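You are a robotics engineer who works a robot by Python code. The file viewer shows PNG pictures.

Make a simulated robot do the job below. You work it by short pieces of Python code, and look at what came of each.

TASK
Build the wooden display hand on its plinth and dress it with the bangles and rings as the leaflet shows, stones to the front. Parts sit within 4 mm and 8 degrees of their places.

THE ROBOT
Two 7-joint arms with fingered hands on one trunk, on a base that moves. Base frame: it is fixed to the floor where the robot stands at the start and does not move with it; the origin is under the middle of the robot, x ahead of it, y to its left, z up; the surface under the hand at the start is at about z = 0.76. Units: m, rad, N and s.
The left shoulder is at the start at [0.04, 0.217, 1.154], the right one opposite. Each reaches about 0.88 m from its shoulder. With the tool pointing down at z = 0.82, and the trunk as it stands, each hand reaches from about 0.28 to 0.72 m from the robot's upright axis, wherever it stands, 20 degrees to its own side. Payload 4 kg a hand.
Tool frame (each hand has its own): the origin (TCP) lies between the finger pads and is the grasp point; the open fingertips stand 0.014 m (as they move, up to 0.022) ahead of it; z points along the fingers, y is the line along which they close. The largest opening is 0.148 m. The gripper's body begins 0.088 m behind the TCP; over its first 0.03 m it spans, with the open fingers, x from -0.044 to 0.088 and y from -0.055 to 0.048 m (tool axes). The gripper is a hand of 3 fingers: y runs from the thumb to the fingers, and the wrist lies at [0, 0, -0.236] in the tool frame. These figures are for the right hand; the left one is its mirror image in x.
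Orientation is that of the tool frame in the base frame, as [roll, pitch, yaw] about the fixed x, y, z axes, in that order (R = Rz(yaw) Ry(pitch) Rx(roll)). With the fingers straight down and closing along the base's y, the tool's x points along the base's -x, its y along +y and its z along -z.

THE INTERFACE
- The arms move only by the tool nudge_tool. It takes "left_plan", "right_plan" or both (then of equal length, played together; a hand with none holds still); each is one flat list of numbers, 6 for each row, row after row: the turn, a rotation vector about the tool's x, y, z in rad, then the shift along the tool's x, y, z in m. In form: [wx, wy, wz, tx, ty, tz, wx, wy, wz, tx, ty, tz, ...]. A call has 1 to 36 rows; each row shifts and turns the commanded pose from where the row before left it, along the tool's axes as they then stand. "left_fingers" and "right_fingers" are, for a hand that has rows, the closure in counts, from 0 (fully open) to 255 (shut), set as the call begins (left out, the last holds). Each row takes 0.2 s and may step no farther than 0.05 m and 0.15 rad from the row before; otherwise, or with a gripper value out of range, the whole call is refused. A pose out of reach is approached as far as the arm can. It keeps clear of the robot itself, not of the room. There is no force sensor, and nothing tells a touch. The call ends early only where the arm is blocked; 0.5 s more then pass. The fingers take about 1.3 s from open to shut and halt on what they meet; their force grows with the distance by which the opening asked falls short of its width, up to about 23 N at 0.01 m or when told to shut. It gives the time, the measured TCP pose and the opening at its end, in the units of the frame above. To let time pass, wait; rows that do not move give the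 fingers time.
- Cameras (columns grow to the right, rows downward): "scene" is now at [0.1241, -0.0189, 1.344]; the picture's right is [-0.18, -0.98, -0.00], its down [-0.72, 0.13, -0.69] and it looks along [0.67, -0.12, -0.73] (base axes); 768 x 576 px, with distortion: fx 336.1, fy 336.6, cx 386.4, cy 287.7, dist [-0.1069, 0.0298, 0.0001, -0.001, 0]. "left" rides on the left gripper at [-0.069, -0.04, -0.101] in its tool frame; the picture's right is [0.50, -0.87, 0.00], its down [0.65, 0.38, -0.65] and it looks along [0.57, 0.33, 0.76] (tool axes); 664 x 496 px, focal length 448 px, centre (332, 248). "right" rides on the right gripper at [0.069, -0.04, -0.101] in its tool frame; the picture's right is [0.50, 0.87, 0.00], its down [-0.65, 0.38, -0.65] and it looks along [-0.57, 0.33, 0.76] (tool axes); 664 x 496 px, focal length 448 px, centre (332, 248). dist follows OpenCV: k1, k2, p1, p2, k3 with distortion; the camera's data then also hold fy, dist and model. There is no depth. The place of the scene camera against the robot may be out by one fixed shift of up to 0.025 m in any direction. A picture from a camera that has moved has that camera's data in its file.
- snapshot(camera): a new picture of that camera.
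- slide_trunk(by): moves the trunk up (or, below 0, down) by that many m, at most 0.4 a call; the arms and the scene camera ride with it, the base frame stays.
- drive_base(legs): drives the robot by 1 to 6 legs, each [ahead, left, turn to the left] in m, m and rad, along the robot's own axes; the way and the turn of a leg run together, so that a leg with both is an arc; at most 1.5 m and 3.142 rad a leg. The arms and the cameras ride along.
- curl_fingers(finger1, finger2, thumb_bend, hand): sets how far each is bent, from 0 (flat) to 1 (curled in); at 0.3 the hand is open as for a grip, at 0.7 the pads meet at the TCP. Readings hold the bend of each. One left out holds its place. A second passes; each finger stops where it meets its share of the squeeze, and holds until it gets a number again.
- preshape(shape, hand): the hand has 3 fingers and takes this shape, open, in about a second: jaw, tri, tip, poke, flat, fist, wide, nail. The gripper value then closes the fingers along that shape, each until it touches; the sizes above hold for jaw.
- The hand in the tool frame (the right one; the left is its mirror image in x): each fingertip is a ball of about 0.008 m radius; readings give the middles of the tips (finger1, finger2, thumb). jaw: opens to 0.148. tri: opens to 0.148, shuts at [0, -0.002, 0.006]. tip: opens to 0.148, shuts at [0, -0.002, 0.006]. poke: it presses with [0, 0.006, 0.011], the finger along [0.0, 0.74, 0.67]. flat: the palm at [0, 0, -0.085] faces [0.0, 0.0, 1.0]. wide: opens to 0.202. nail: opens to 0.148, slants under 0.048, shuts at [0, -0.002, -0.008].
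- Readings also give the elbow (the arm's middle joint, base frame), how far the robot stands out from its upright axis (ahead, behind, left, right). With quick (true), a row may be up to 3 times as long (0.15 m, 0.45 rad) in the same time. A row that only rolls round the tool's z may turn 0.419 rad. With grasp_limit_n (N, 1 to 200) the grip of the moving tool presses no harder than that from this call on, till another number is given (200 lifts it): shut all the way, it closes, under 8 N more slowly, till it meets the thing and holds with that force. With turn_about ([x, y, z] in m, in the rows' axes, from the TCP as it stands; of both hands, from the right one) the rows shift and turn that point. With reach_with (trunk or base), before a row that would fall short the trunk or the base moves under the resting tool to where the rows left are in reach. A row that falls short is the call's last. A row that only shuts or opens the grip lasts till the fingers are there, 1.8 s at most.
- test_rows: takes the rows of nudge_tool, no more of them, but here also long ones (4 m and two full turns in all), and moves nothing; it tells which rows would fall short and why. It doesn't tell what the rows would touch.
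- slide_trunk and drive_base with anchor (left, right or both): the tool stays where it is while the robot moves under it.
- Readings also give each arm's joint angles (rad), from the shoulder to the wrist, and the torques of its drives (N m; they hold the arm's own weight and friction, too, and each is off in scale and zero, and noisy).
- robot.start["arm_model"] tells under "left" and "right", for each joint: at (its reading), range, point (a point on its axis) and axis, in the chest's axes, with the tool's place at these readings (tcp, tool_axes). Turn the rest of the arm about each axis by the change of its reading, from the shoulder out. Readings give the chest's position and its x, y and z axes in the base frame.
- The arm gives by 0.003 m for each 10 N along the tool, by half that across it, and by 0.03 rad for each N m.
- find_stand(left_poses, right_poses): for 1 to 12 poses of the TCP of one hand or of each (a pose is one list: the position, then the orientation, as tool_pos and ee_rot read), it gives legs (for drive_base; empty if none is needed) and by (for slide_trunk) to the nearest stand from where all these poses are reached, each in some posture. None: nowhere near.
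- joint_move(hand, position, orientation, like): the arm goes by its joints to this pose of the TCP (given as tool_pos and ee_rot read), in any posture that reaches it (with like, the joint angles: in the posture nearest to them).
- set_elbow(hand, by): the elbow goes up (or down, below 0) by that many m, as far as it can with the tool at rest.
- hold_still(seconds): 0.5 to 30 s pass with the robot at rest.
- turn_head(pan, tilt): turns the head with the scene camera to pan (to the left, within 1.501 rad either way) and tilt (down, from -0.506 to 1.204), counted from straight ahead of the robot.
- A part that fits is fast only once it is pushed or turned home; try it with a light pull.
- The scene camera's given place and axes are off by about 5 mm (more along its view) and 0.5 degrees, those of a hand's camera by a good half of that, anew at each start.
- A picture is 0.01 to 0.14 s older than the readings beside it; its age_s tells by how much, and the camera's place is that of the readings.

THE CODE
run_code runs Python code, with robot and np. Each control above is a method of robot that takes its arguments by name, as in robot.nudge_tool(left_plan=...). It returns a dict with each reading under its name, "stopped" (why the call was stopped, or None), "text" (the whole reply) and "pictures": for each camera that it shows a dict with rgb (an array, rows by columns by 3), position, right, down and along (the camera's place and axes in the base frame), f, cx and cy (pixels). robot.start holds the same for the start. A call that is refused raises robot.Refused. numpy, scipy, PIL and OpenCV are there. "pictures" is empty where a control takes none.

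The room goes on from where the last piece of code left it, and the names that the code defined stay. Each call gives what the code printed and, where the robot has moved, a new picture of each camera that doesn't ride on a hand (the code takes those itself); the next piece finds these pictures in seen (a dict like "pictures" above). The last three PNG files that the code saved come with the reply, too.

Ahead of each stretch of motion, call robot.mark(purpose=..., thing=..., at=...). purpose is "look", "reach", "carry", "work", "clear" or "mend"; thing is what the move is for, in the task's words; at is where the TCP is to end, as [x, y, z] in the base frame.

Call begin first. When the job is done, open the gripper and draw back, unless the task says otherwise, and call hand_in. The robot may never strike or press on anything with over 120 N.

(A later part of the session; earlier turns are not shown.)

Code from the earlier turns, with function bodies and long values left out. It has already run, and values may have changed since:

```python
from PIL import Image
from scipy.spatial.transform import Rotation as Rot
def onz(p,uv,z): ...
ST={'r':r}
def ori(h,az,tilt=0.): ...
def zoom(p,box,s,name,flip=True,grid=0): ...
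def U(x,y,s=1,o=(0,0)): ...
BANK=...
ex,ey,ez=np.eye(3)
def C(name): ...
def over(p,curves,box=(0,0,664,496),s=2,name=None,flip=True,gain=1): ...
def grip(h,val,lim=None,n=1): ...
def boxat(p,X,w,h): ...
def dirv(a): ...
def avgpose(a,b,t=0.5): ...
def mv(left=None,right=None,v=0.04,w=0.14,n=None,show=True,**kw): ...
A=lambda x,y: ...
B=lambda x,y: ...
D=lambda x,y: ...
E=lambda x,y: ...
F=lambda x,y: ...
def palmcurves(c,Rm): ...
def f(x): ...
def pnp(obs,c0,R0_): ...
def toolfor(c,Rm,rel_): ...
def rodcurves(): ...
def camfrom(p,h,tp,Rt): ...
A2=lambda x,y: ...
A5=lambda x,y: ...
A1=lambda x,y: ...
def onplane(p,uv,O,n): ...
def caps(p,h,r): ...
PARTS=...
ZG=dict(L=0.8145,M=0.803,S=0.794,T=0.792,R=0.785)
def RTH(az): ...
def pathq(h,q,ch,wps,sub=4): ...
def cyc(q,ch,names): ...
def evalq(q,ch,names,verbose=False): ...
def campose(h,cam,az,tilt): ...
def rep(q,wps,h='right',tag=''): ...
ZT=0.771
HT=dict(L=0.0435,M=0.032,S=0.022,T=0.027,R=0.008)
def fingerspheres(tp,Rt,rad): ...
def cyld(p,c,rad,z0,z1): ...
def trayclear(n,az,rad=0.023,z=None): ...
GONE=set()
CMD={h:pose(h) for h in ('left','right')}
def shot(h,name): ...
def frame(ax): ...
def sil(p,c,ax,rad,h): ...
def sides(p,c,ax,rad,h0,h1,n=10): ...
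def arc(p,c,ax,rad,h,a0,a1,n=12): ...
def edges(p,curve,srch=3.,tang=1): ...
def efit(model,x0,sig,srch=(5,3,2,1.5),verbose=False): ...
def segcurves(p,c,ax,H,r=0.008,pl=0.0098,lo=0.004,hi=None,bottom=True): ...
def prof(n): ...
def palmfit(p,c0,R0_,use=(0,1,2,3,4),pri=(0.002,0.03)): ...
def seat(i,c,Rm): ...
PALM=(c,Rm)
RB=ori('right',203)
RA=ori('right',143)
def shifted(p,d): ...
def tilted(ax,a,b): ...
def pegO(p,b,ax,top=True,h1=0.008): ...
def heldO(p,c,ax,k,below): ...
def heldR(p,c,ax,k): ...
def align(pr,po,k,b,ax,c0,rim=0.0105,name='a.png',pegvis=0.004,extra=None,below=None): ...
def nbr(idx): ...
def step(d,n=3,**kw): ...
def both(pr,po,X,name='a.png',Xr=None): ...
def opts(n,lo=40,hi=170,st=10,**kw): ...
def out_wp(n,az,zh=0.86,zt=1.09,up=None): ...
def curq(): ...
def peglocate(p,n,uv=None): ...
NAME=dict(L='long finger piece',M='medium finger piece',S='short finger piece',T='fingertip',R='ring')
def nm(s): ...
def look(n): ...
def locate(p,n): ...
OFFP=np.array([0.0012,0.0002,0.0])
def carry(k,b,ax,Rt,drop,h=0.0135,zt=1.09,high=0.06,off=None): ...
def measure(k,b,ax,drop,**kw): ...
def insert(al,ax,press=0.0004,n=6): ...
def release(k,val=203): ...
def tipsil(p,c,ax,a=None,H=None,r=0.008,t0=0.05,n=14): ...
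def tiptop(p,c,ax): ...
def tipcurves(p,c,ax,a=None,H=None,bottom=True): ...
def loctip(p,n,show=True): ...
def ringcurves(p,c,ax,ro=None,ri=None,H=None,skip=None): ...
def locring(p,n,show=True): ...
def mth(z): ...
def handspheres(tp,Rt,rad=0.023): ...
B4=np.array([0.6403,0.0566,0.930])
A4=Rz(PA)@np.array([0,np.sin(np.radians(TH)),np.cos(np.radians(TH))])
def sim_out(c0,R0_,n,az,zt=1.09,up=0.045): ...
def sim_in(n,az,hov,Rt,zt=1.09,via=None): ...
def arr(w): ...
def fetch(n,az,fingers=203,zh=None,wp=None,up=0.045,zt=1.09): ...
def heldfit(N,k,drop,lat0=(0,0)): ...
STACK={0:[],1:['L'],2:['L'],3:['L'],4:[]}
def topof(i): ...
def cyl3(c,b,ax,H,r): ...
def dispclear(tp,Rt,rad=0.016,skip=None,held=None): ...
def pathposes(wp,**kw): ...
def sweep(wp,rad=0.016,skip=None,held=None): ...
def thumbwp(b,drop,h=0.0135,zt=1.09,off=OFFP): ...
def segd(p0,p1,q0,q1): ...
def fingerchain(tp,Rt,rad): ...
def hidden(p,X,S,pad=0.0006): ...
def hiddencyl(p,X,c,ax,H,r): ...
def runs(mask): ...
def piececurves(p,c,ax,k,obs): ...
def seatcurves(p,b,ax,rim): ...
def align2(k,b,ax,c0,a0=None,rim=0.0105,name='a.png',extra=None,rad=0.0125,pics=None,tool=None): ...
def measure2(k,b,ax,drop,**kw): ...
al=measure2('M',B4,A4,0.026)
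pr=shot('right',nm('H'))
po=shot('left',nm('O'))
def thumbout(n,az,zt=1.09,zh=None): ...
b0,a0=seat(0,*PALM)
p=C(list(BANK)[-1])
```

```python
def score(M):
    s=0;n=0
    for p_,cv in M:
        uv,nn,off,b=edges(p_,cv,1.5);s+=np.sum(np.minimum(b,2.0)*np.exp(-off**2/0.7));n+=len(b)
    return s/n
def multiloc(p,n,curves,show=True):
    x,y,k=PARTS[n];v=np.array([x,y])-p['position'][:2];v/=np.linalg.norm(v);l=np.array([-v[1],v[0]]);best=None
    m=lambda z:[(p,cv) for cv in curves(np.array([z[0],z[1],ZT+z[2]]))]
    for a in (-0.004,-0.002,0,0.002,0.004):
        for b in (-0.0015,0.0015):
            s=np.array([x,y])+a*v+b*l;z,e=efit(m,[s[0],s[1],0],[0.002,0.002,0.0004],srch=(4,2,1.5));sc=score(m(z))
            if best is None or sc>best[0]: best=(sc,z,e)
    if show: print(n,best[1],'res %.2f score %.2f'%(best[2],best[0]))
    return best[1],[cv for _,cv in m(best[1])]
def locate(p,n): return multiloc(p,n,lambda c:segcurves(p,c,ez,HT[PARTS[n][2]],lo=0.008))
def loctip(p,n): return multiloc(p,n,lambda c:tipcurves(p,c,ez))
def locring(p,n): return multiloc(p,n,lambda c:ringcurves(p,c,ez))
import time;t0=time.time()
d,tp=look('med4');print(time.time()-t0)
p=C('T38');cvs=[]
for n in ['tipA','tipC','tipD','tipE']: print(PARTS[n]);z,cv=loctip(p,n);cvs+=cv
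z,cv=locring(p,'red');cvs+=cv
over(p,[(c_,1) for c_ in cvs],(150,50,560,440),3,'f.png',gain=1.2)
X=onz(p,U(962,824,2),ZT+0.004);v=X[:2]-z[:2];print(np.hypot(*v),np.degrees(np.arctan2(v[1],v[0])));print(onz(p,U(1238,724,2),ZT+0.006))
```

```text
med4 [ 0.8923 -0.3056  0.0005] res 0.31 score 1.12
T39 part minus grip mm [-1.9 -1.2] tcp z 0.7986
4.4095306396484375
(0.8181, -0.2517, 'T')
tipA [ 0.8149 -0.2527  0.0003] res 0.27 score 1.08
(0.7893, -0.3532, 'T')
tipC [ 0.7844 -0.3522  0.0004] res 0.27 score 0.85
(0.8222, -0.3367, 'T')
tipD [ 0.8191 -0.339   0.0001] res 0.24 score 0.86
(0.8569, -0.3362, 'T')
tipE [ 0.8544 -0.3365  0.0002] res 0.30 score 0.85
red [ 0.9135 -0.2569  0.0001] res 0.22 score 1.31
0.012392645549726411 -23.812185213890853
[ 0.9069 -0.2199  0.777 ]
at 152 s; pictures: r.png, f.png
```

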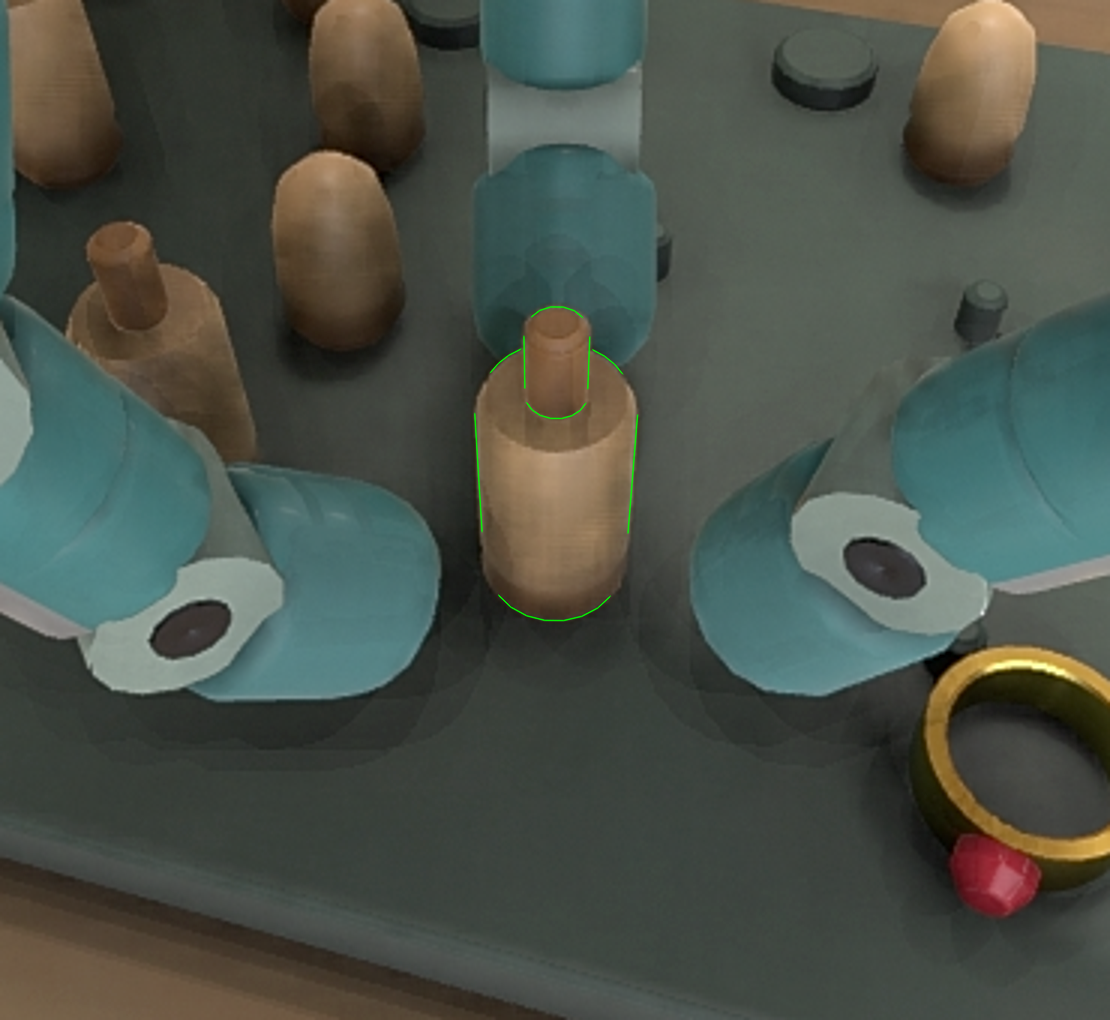

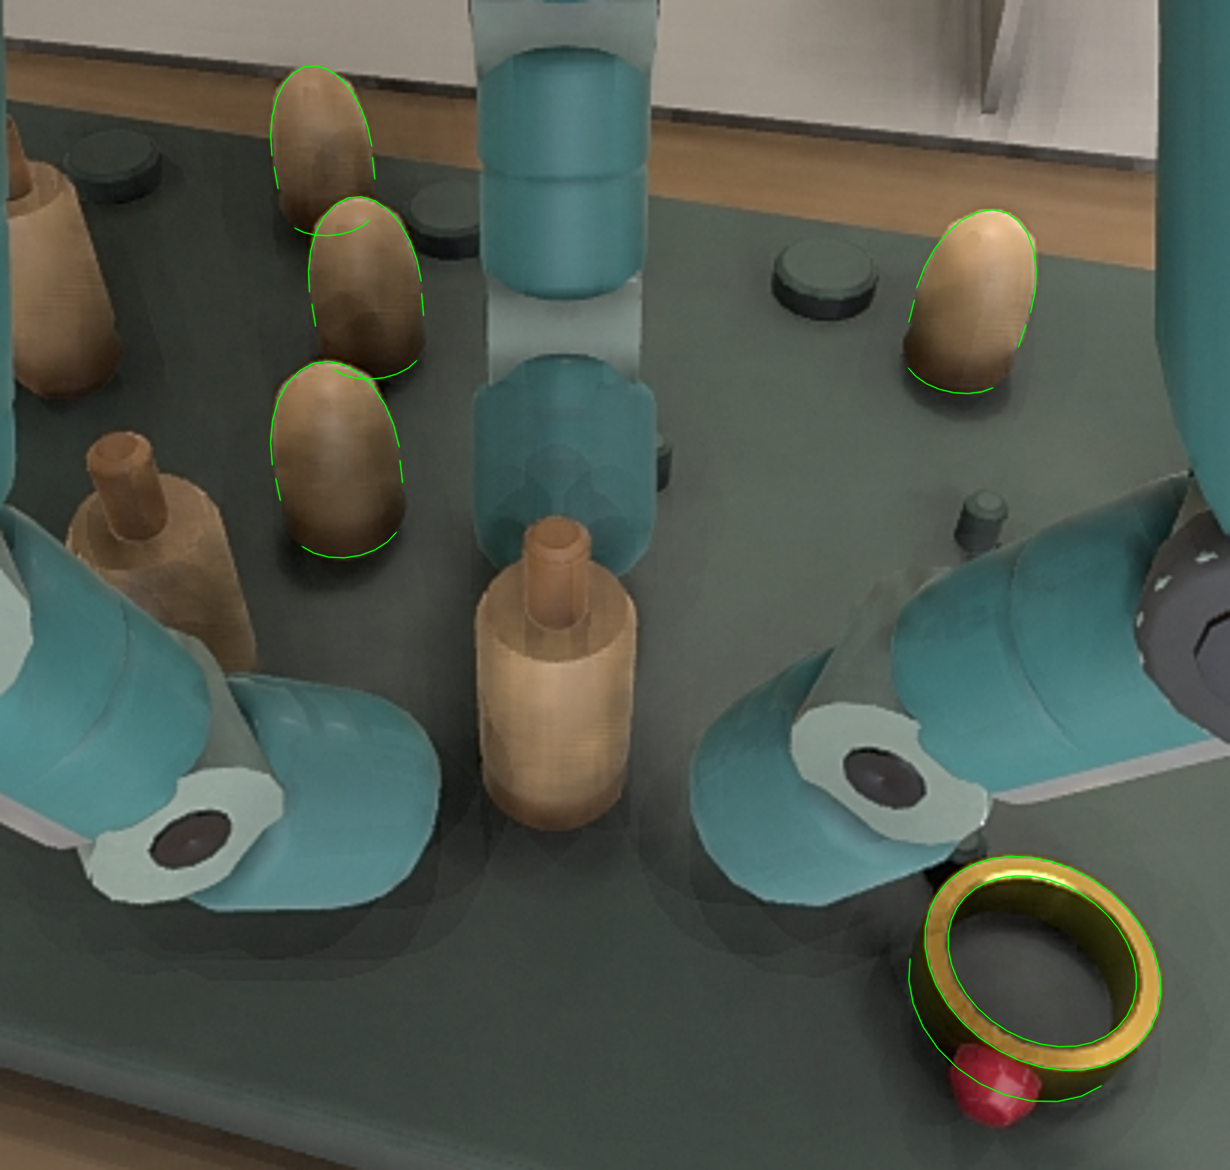

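```python
PARTS.update(tipA=(0.8167,-0.2522,'T'),tipC=(0.7868,-0.3523,'T'),tipD=(0.8213,-0.3383,'T'),tipE=(0.8562,-0.3362,'T'),red=(0.9146,-0.2567,'R'))
r=grip('right',255,10);N=nm('T');shot('right',N);hb,ha=heldfit(N,'M',0.026)
def carrywp(b,ax,Rt,drop,h=0.0135,zt=1.09,high=0.06,off=None):
    c0,R0_=CMD['right'];hov=b+ax*(h+drop)+(OFFP if off is None else off);zt=max(zt,1.022+0.03+drop)
    via=hov+ax*high;via[2]=max(via[2],zt)
    return [(c0+[0,0,0.065],R0_,0.01),([c0[0],c0[1],zt],R0_,0.06),(via,Rt,0.025),(hov,Rt)]
OFFP=np.array([0.0018,0.0002,0])
b,ax=seat(0,*PALM);wp=carrywp(b,ax,RA,0.0255);sweep(wp,rad=0.0135,skip=0,held=0.0255);q=rep(curq(),wp)
print([dispclear(b+ax*0.025,ori('right',az),rr,0) for az in (135,143,151) for rr in (0.0135,0.02,0.023)])
```

```text
t 153.8 None right p [0.8943, -0.3039, 0.7982] w 0.0114 [[0.0115, 0.007, 0.0061], [-0.0109, 0.0059, 0.0056], [-0.0003, -0.0116, 0.0051]]
held bottom (tool) mm [-0.5  1.7 26.1] tilt [ 0.5 -0.3] res 0.22
rows 22 display (-0.0007, 1) left 0.043
 q [ 1.36  1.1  -1.42  2.14 -2.3   1.94  0.92] el [ 0.706 -0.294  1.239] leaf 0.141 marg [1.28 1.   0.76 0.37 0.52 0.7  1.88] err 0.0000
[(-0.0012, 1), (0.0002, 1), (0.0015, 1), (0.0007, 1), (0.0027, 1), (0.0043, 1), (-0.0012, 1), (0.0001, 1), (0.0015, 1)]
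at 154 s; pictures: scene, r.png
```

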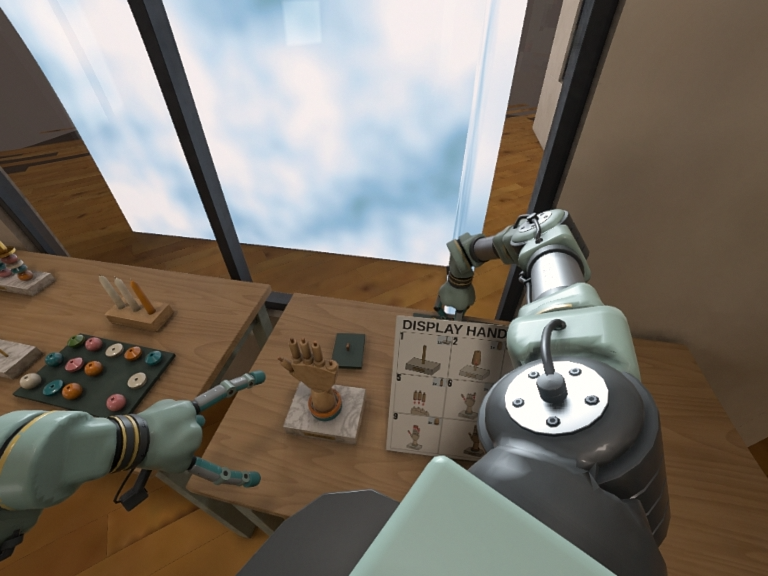

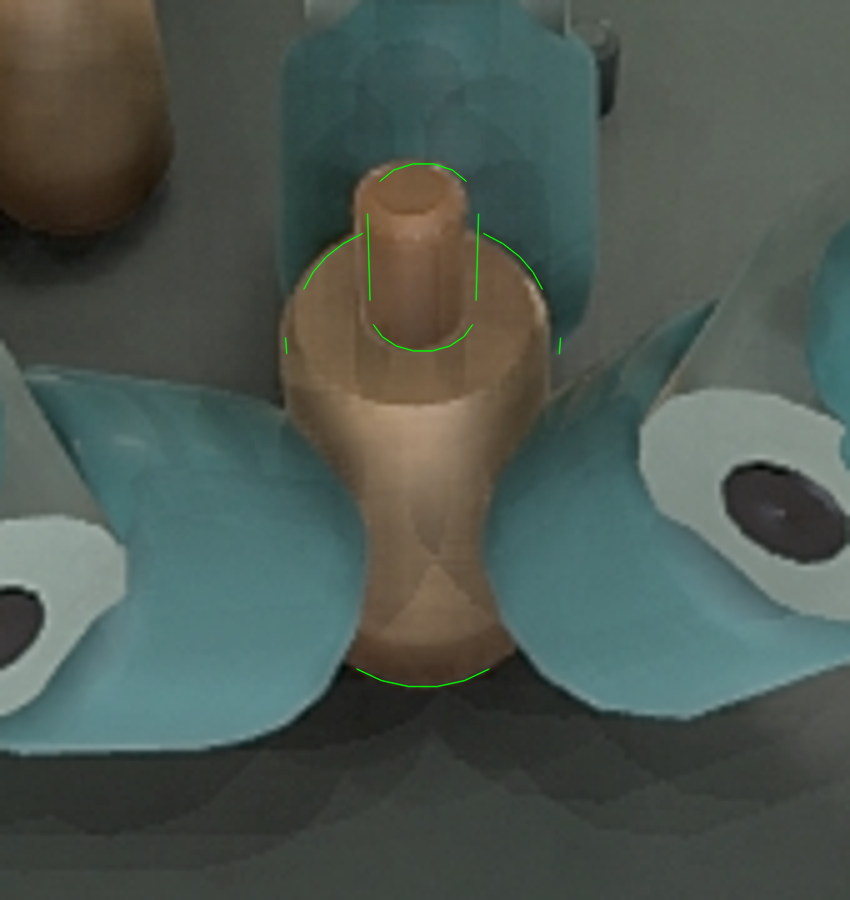

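```python
GONE.add('med4');drop=0.025;OUT=-dirv(83)
wp=carrywp(b,ax,RA,drop,off=OFFP+OUT*0.001);wp[2]=(wp[2][0]+OUT*0.007,)+wp[2][1:];sweep(wp,rad=0.0135,skip=0,held=drop)
robot.mark(purpose="carry", thing="medium finger piece (little finger)", at=[float(v) for v in b+ax*drop])
r=mv(right=wp);al=measure2('M',b,ax,drop)
```

```text
rows 22 display (0.0002, 1) left 0.044
t=158.7 n=22 right p=[ 0.6291 -0.0269  1.0062] err mm [-2.2 -0.6  1.1] mrad [ 2.  1. -1.] w=0.0114 q=[ 1.41  1.12 -1.48  2.16 -2.27  1.9   0.96] el=[ 0.705 -0.298  1.25 ]
offset mm [-0.51 -1.19 -0.01] bottom over seat 14.9 tilt deg [-0.7 -0.3 -0. ] seat shift [0.4 0.5 0.3] cam [1.7 0.9 2.1] res 0.28
drop 0.0238 cmd offset [ 2.2  0.4 -1.4]
at 159 s; pictures: scene, a.png
```

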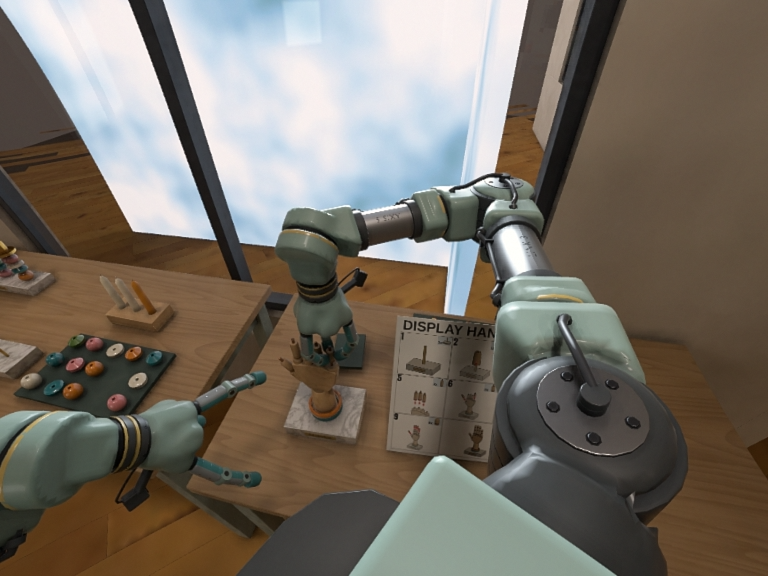

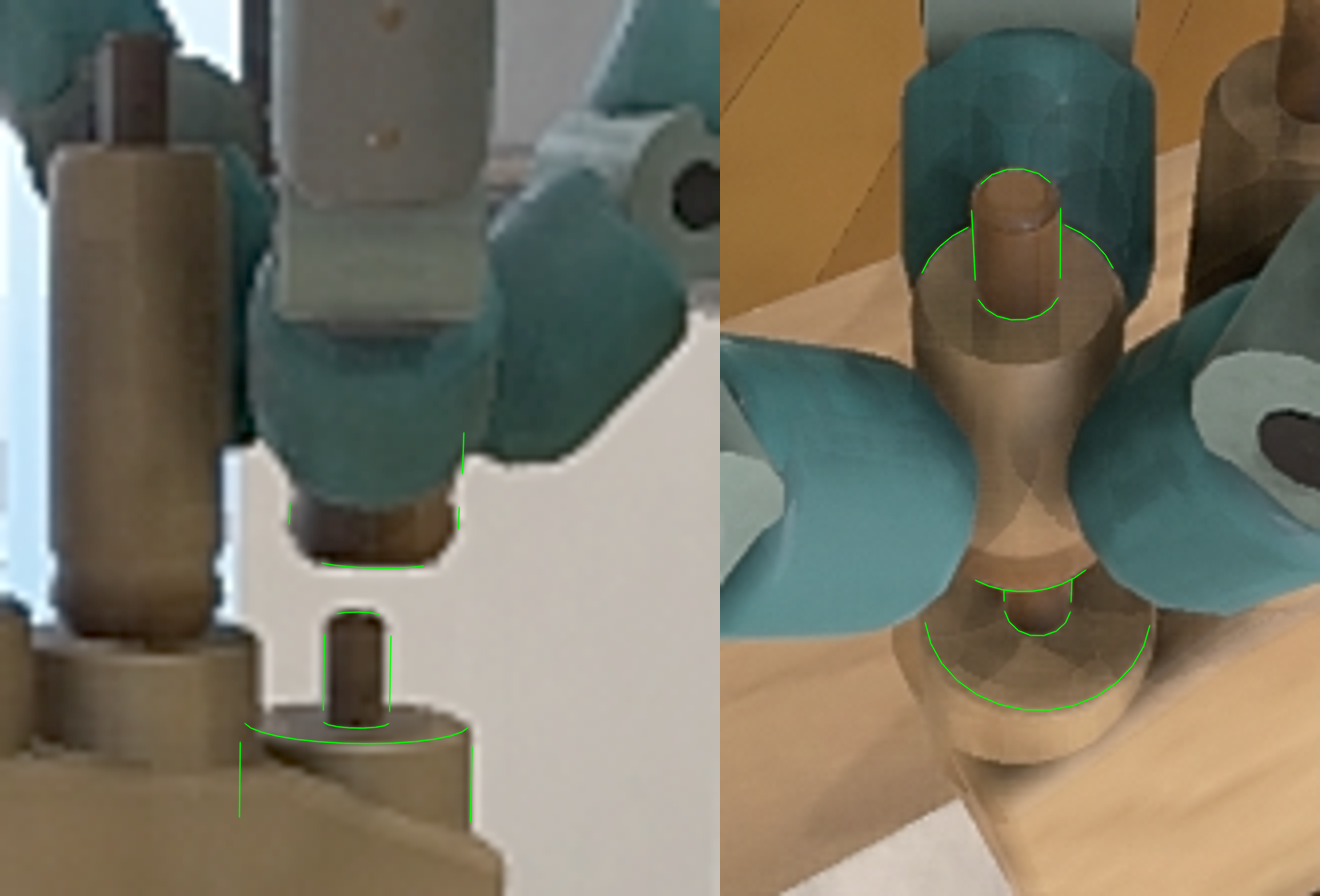

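```python
r=insert(al,ax,press=0.0005)
```

```text
t=160.2 n=6 right p=[ 0.6309 -0.0244  0.9911] err mm [-0.9  0.6  1.3] mrad [ 4.  1. -3.] w=0.0113 q=[ 1.37  1.12 -1.49  2.15 -2.29  1.86  0.96] el=[ 0.701 -0.295  1.242]
dtorque [-2.1 -1.  -1.2 -0.8 -0.  -0.2  0. ]
at 160 s; pictures: scene, a.png
```

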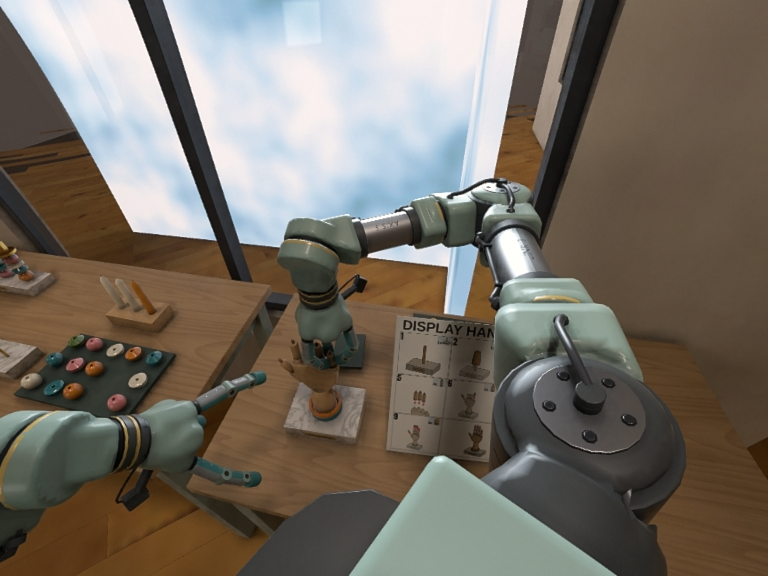

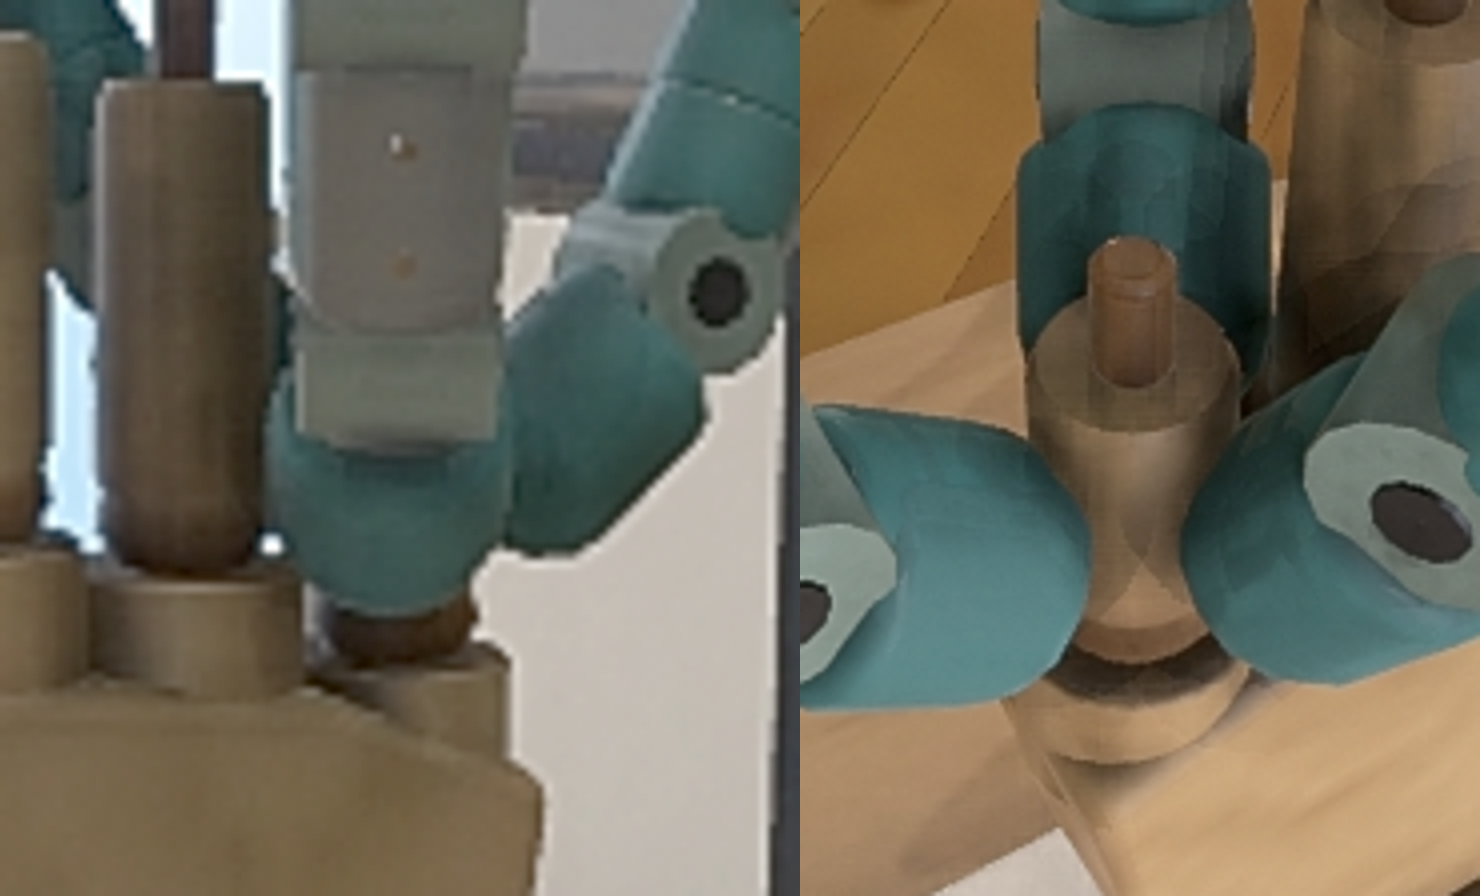

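```python
r=release('M',205);STACK[0]=['M']
pr=shot('right',nm('H'));po=shot('left',nm('O'));both(pr,po,b+ax*0.018)
PARTS['silver']=(0.8440,-0.2130,'R');ZG['R']=0.7865
def upout(n,az,up=0.05,zt=1.09,zh=None,side=0.0):
    x,y,k=PARTS[n];c0,R0_=CMD['right'];Ra=ori('right',az);s=dirv(83)*side
    return [(c0+[0,0,0.018],R0_,0.005),(c0+[0,0,up]+s,R0_,0.01),(np.array([c0[0]+0.01,c0[1]-0.01,max(zt,c0[2]+0.06)])+s,R0_,0.03),([x,y,zt],Ra,0.06),([x,y,zh or ZG[k]],Ra)]
wp=upout('silver',76,side=-0.004);sweep(wp,rad=0.022,skip=0);q=rep(curq(),wp,tag='silver')
t3,a3=topof(3);q=rep(q,arr(sim_in('silver',76,t3+[0,0,0.028],ori('right',211))),tag=' index')
q=rep(q,arr(sim_out(t3+[0,0,0.012],ori('right',211),'red',171.5)),tag='red')
t1,a1=topof(1);q=rep(q,arr(sim_in('red',171.5,t1+[0,0,0.028],ori('right',171.5+200.5-360+120*2))),tag=' ringf 252')
print(trayclear('silver',76,rad=0.027),trayclear('red',171.5,rad=0.03))
```

```text
t 162.0 None right p [0.6311, -0.0252, 0.989] w 0.0293 [[0.0186, 0.0107, 0.0065], [-0.0206, 0.0105, 0.0059], [0.0005, -0.0223, 0.0058]]
rows 21 display (0.0016, 1) left 0.043
silver q [ 0.98  1.24 -1.66  1.21 -1.8   1.05  1.37] el [ 0.682 -0.362  1.194] leaf 0.110 marg [1.36 1.07 0.91 0.36 0.57 0.73 1.62] err 0.0000
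 index q [ 1.58  0.94 -1.57  1.95 -2.18  1.92 -0.28] el [ 0.707 -0.231  1.28 ] leaf 0.110 marg [1.26 1.07 0.91 0.56 0.56 0.72 1.62] err 0.0000
red q [ 0.98  1.11 -1.68  0.68 -1.51  1.14 -0.82] el [ 0.685 -0.32   1.169] leaf 0.121 marg [1.17 1.14 0.83 0.56 0.58 0.77 2.08] err 0.0000
 ringf 252 q [ 1.64  1.06 -1.64  2.09 -2.14  1.87 -0.95] el [ 0.707 -0.273  1.29 ] leaf 0.121 marg [1.14 1.12 0.83 0.43 0.58 0.76 1.99] err 0.0000
(np.float64(0.0117), 'tipA') (np.float64(0.0259), 'silver')
at 162 s; pictures: scene, a.png
```

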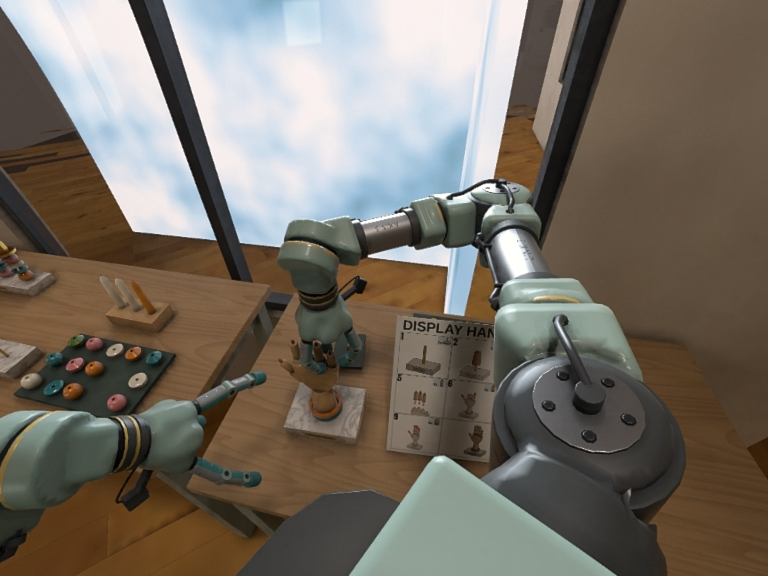

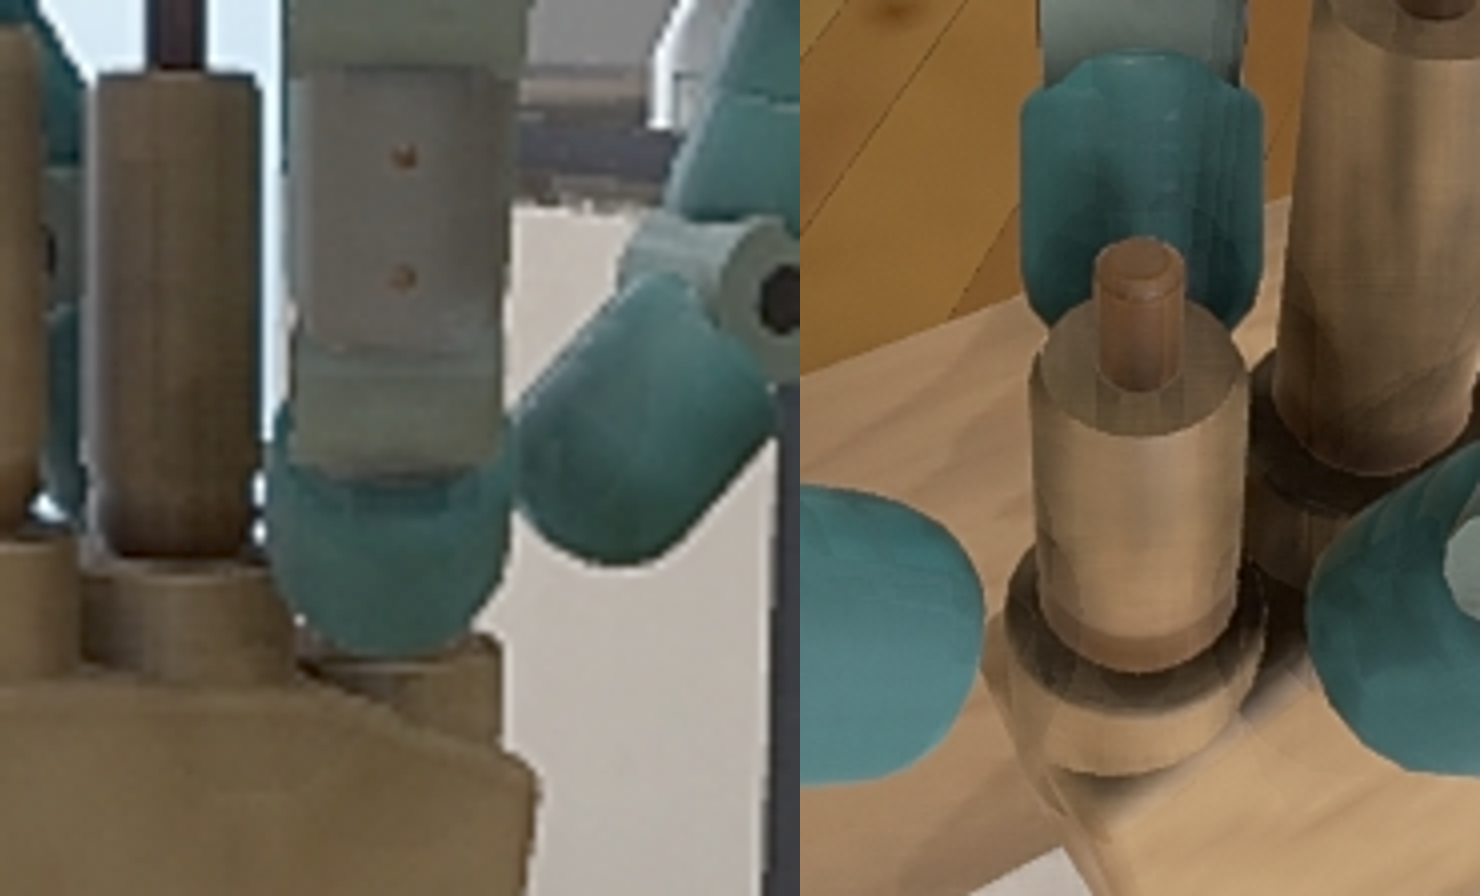

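```python
OFFM=np.array([0.001,0.0006,0])
wp=upout('silver',76,side=-0.004,zh=0.7925)
NAME['R']='silver ring with teal stone'
d,tp=fetch('silver',76,fingers=190,wp=wp)
```

```text
pred q [ 0.99  1.25 -1.65  1.22 -1.81  1.07  1.37] el [ 0.682 -0.364  1.197] leaf 0.114 marg [1.36 1.07 0.91 0.36 0.57 0.73 1.63] err 0.0000
t=166.6 n=21 right p=[ 0.843  -0.2131  0.791 ] err mm [-2.  -0.7 -1.5] mrad [-0.  4.  0.] w=0.0384 q=[ 0.99  1.27 -1.65  1.26 -1.82  1.06  1.39] el=[ 0.679 -0.372  1.2  ]
silver [ 0.8444 -0.2123 -0.0002] res 0.30 score 1.45
T47 part minus grip mm [1.2 1.2] tcp z 0.7904
at 167 s; pictures: scene, r.png
```

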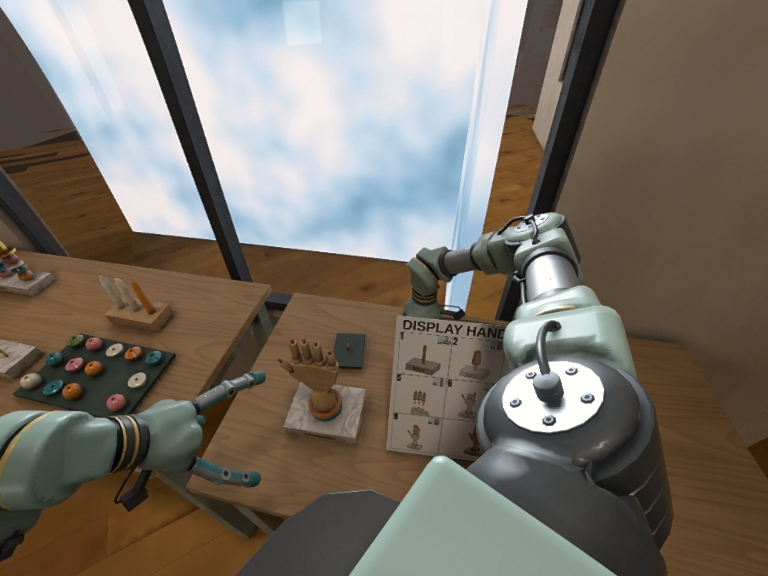

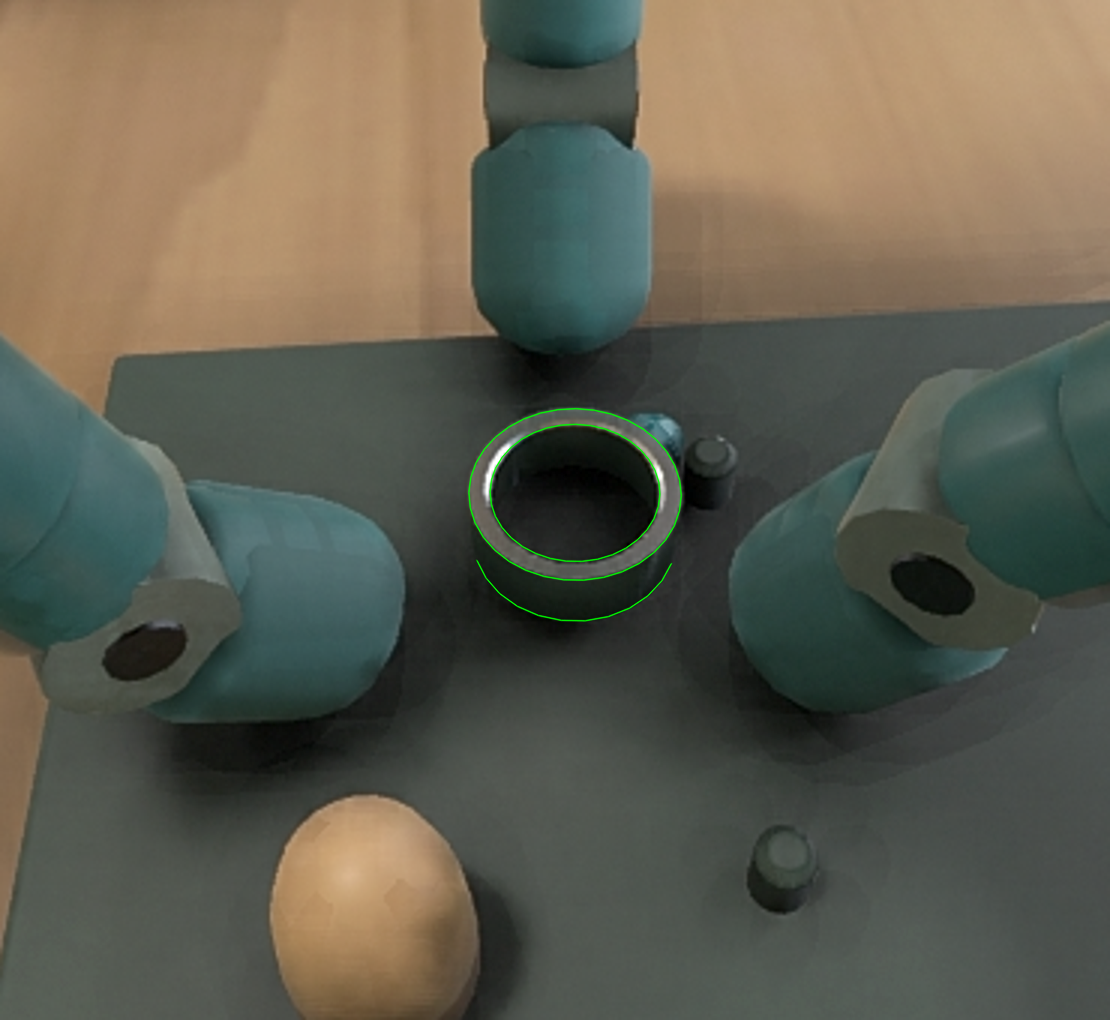

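```python
t0=np.array(ST['r']['right_joint torques'])
r=step([0.0009,0.0003,-0.0062],n=2);print('dtorque',np.round(np.array(r['right_joint torques'])-t0,1))
N=nm('T');p0=shot('right',N)
r=grip('right',255,6);N=nm('T');p=shot('right',N)
Image.fromarray(np.hstack([over(p0,[],(250,210,430,390),5,gain=1.4),over(p,[],(250,210,430,390),5,gain=1.4)])).save('r.png')
```

```text
t=167.6 n=2 right p=[ 0.8444 -0.2116  0.7887] err mm [-1.5  0.5  2.4] mrad [ 3.  3. -2.] w=0.0390 q=[ 0.98  1.26 -1.65  1.24 -1.81  1.06  1.38] el=[ 0.68  -0.366  1.197]
dtorque [-1.1 -2.2 -1.4 -1.2 -0.1 -0.3 -0.1]
t 168.4 None right p [0.8432, -0.2114, 0.79] w 0.0213 [[0.0177, 0.0096, 0.0064], [-0.0157, 0.0092, 0.0055], [-0.0001, -0.0176, 0.0065]]
at 168 s; pictures: scene, r.png
```

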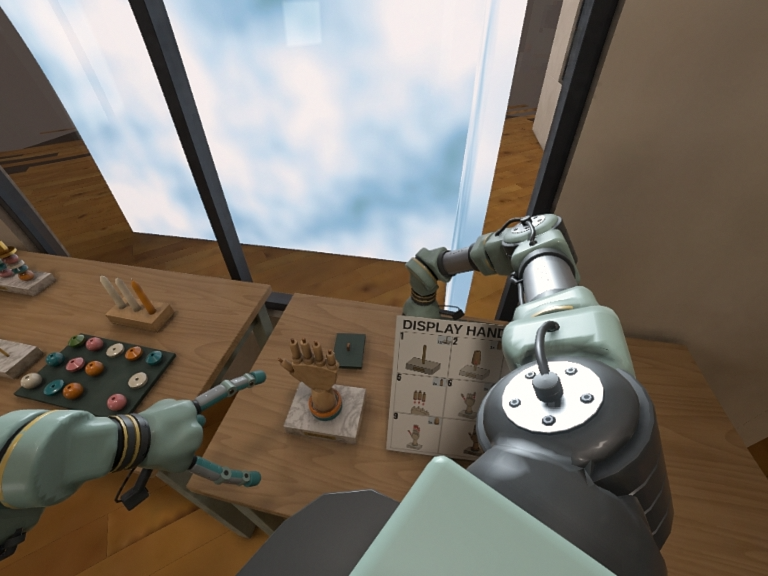

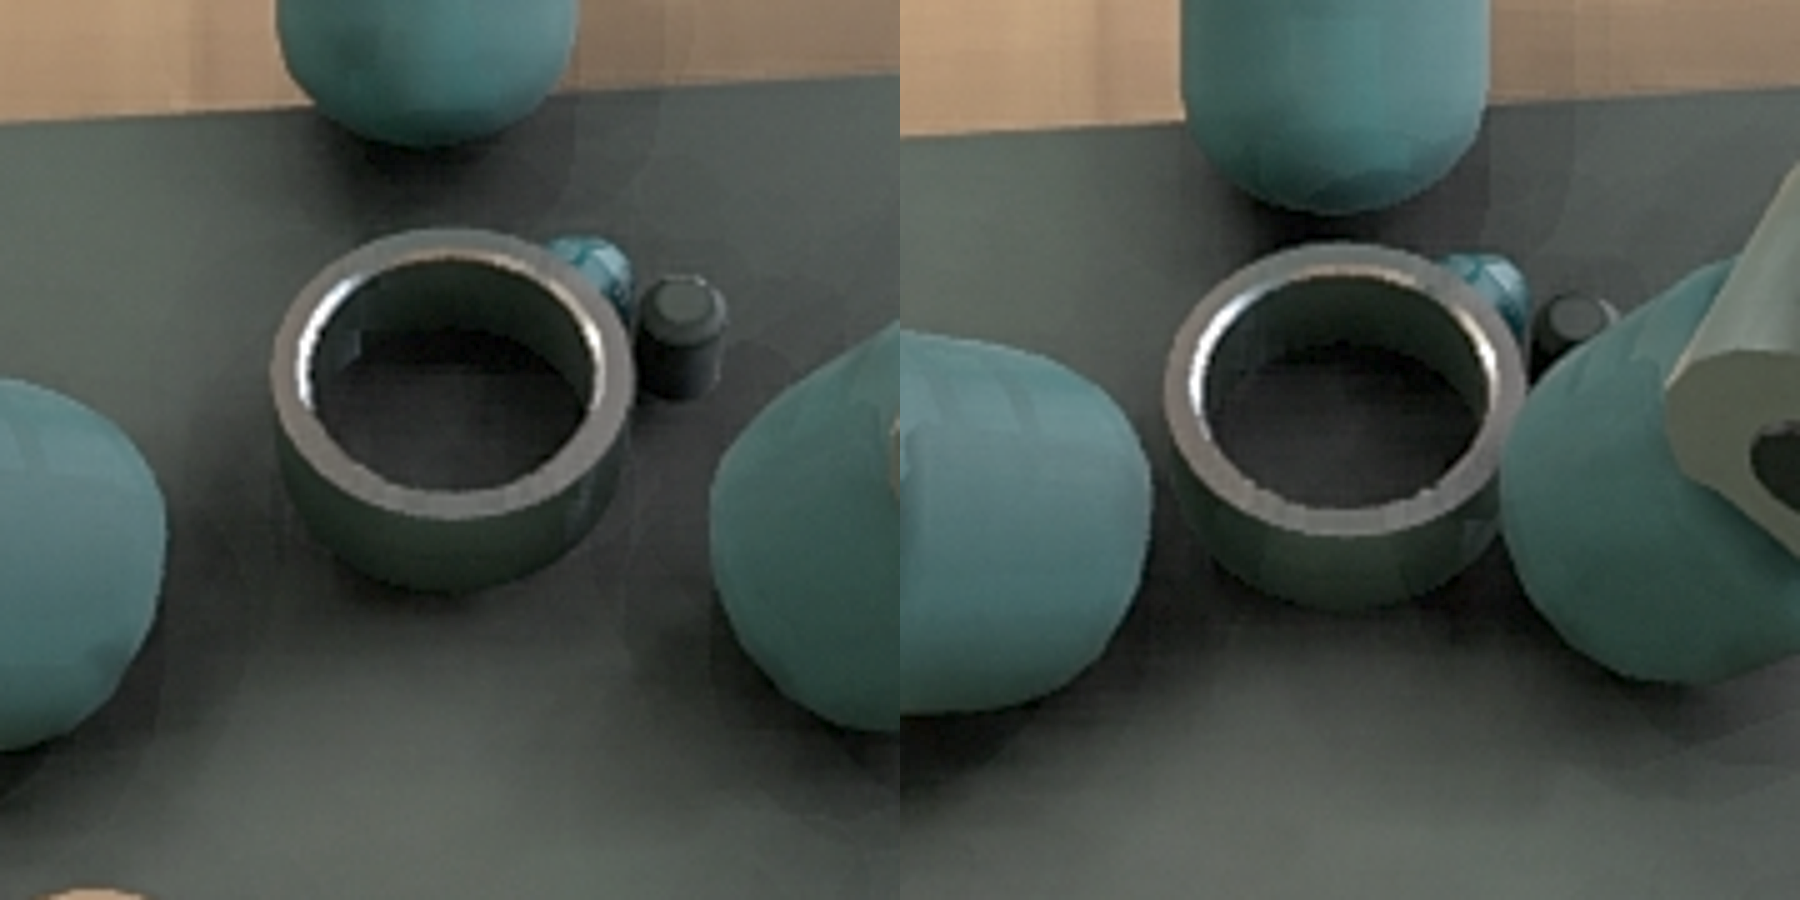

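```python
t0=np.array(ST['r']['right_joint torques'])
r=step([0,0,0.0034],n=3,right_fingers=255,grasp_limit_n=8);print('dtorque',np.round(np.array(r['right_joint torques'])-t0,1),r['right_fingertips'])
N=nm('T');p1=shot('right',N)
Image.fromarray(np.hstack([over(p,[],(250,210,430,390),5,gain=1.4),over(p1,[],(250,210,430,390),5,gain=1.4)])).save('r.png')
po=shot('left',nm('O'));over(po,[],boxat(po,np.array([0.844,-0.212,0.79]),60,60),14,'f.png',gain=1.5);0
```

```text
t=169.4 n=3 right p=[ 0.8432 -0.2118  0.7897] err mm [-2.7  0.3  0. ] mrad [ 2.  2. -1.] w=0.0170 q=[ 0.98  1.26 -1.65  1.25 -1.82  1.06  1.38] el=[ 0.68  -0.369  1.197]
dtorque [2.2 1.9 1.  0.7 0.2 0.4 0. ] [[0.0145, 0.0093, 0.0045], [-0.0126, 0.0078, 0.0053], [-0.0005, -0.0148, 0.0064]]
at 169 s; pictures: scene, r.png, f.png
```

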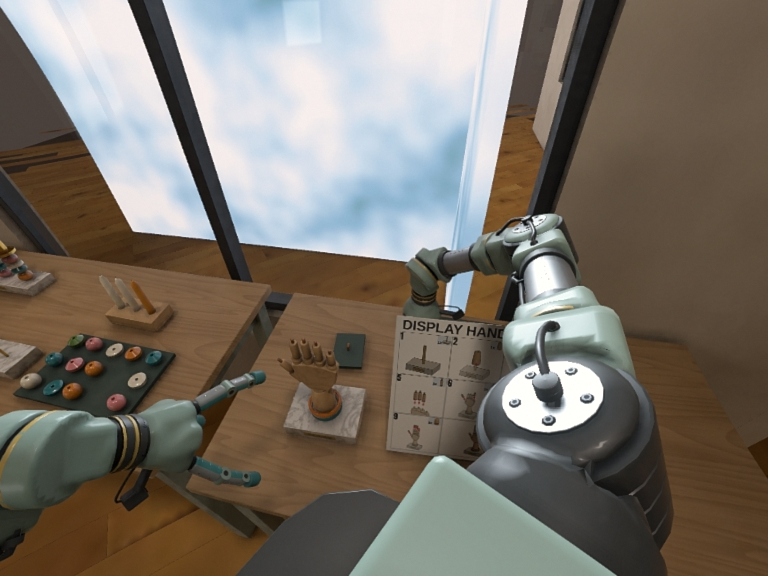

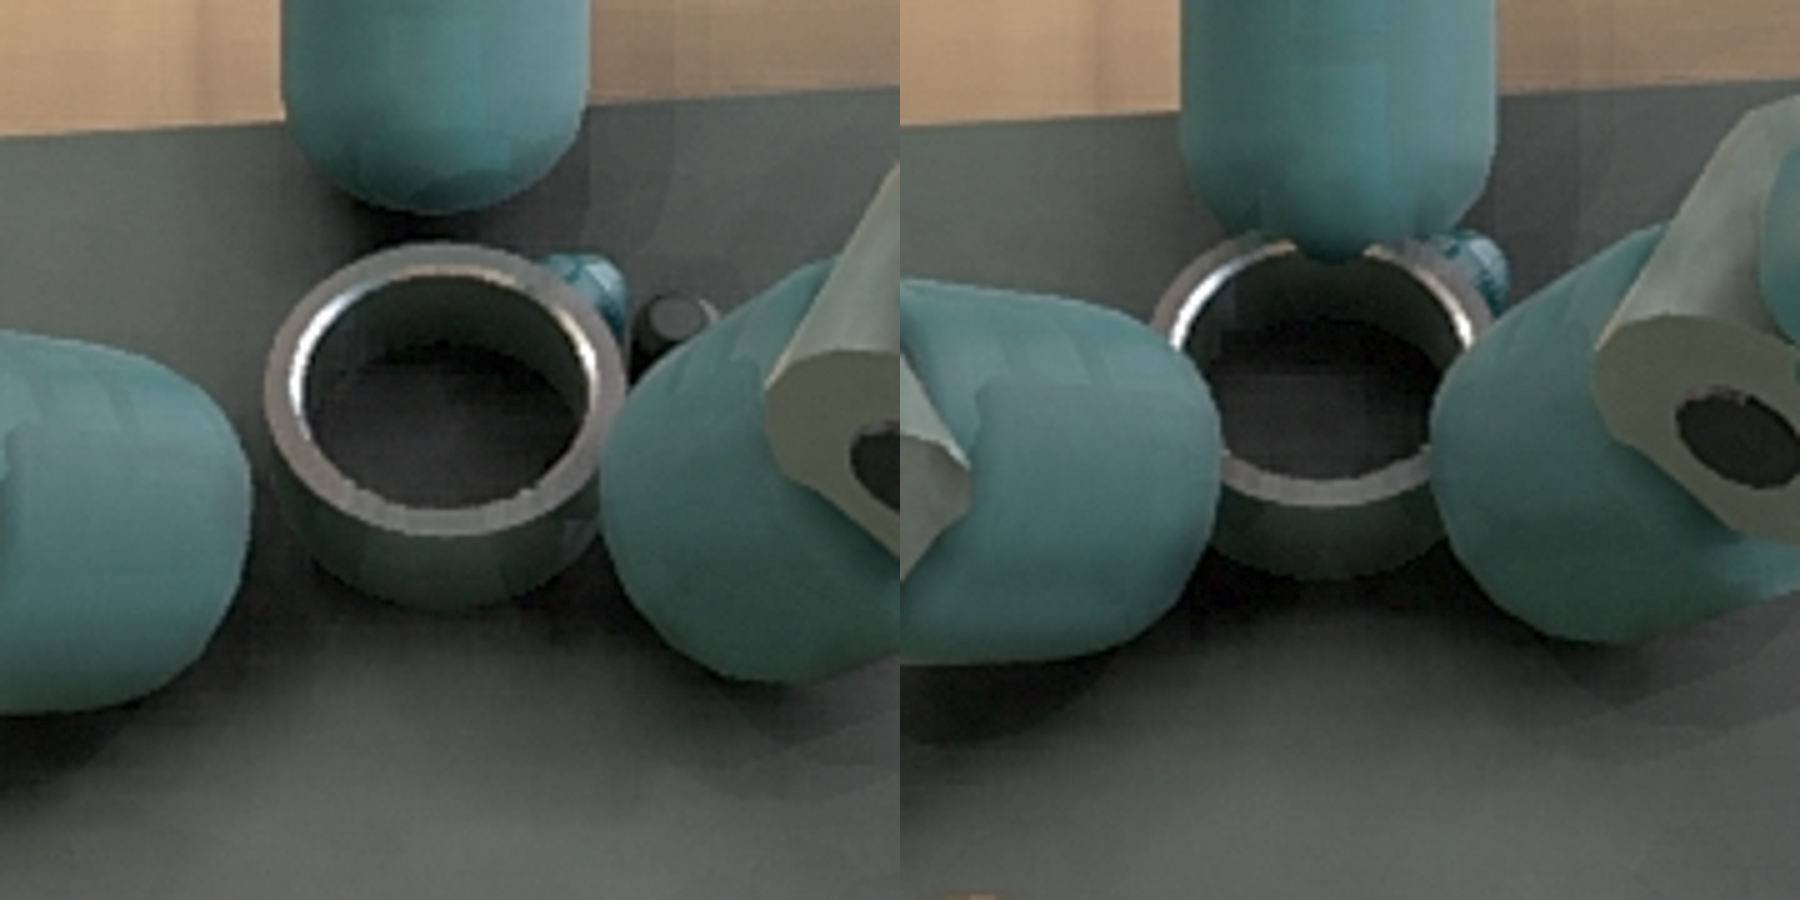

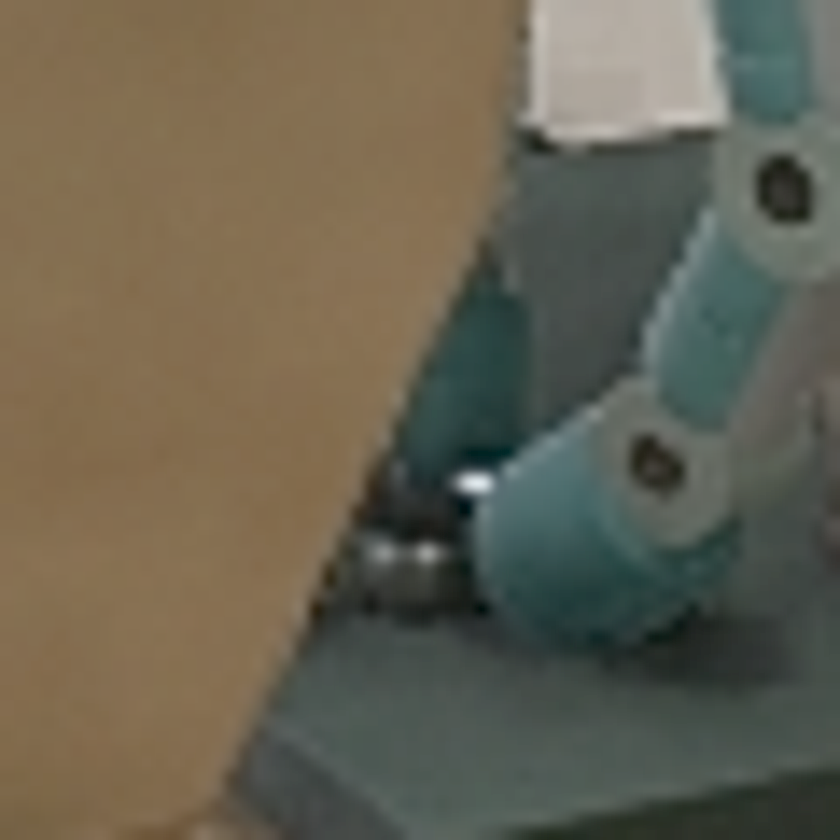

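```python
GONE.add('silver');t3,a3=topof(3)
robot.mark(purpose="carry", thing=NAME['R'], at=[float(v) for v in t3+[0,0,0.012]])
r=step([0,0,0.02],n=3);print(r['right_fingertips'])
N=nm('T');p2=shot('right',N);print(N)
Image.fromarray(np.hstack([over(p1,[],(250,210,430,390),5,gain=1.4),over(p2,[],(250,210,430,390),5,gain=1.4)])).save('r.png')
```

```text
t=170.5 n=3 right p=[ 0.844  -0.2119  0.8077] err mm [-1.9  0.2 -2. ] mrad [ 2.  5. -1.] w=0.0156 q=[ 1.02  1.3  -1.64  1.3  -1.85  1.11  1.39] el=[ 0.681 -0.376  1.207]
[[0.0103, 0.0062, 0.0045], [-0.0091, 0.0059, 0.0045], [0.0002, -0.0112, 0.0035]]
T52
at 170 s; pictures: scene, r.png
```

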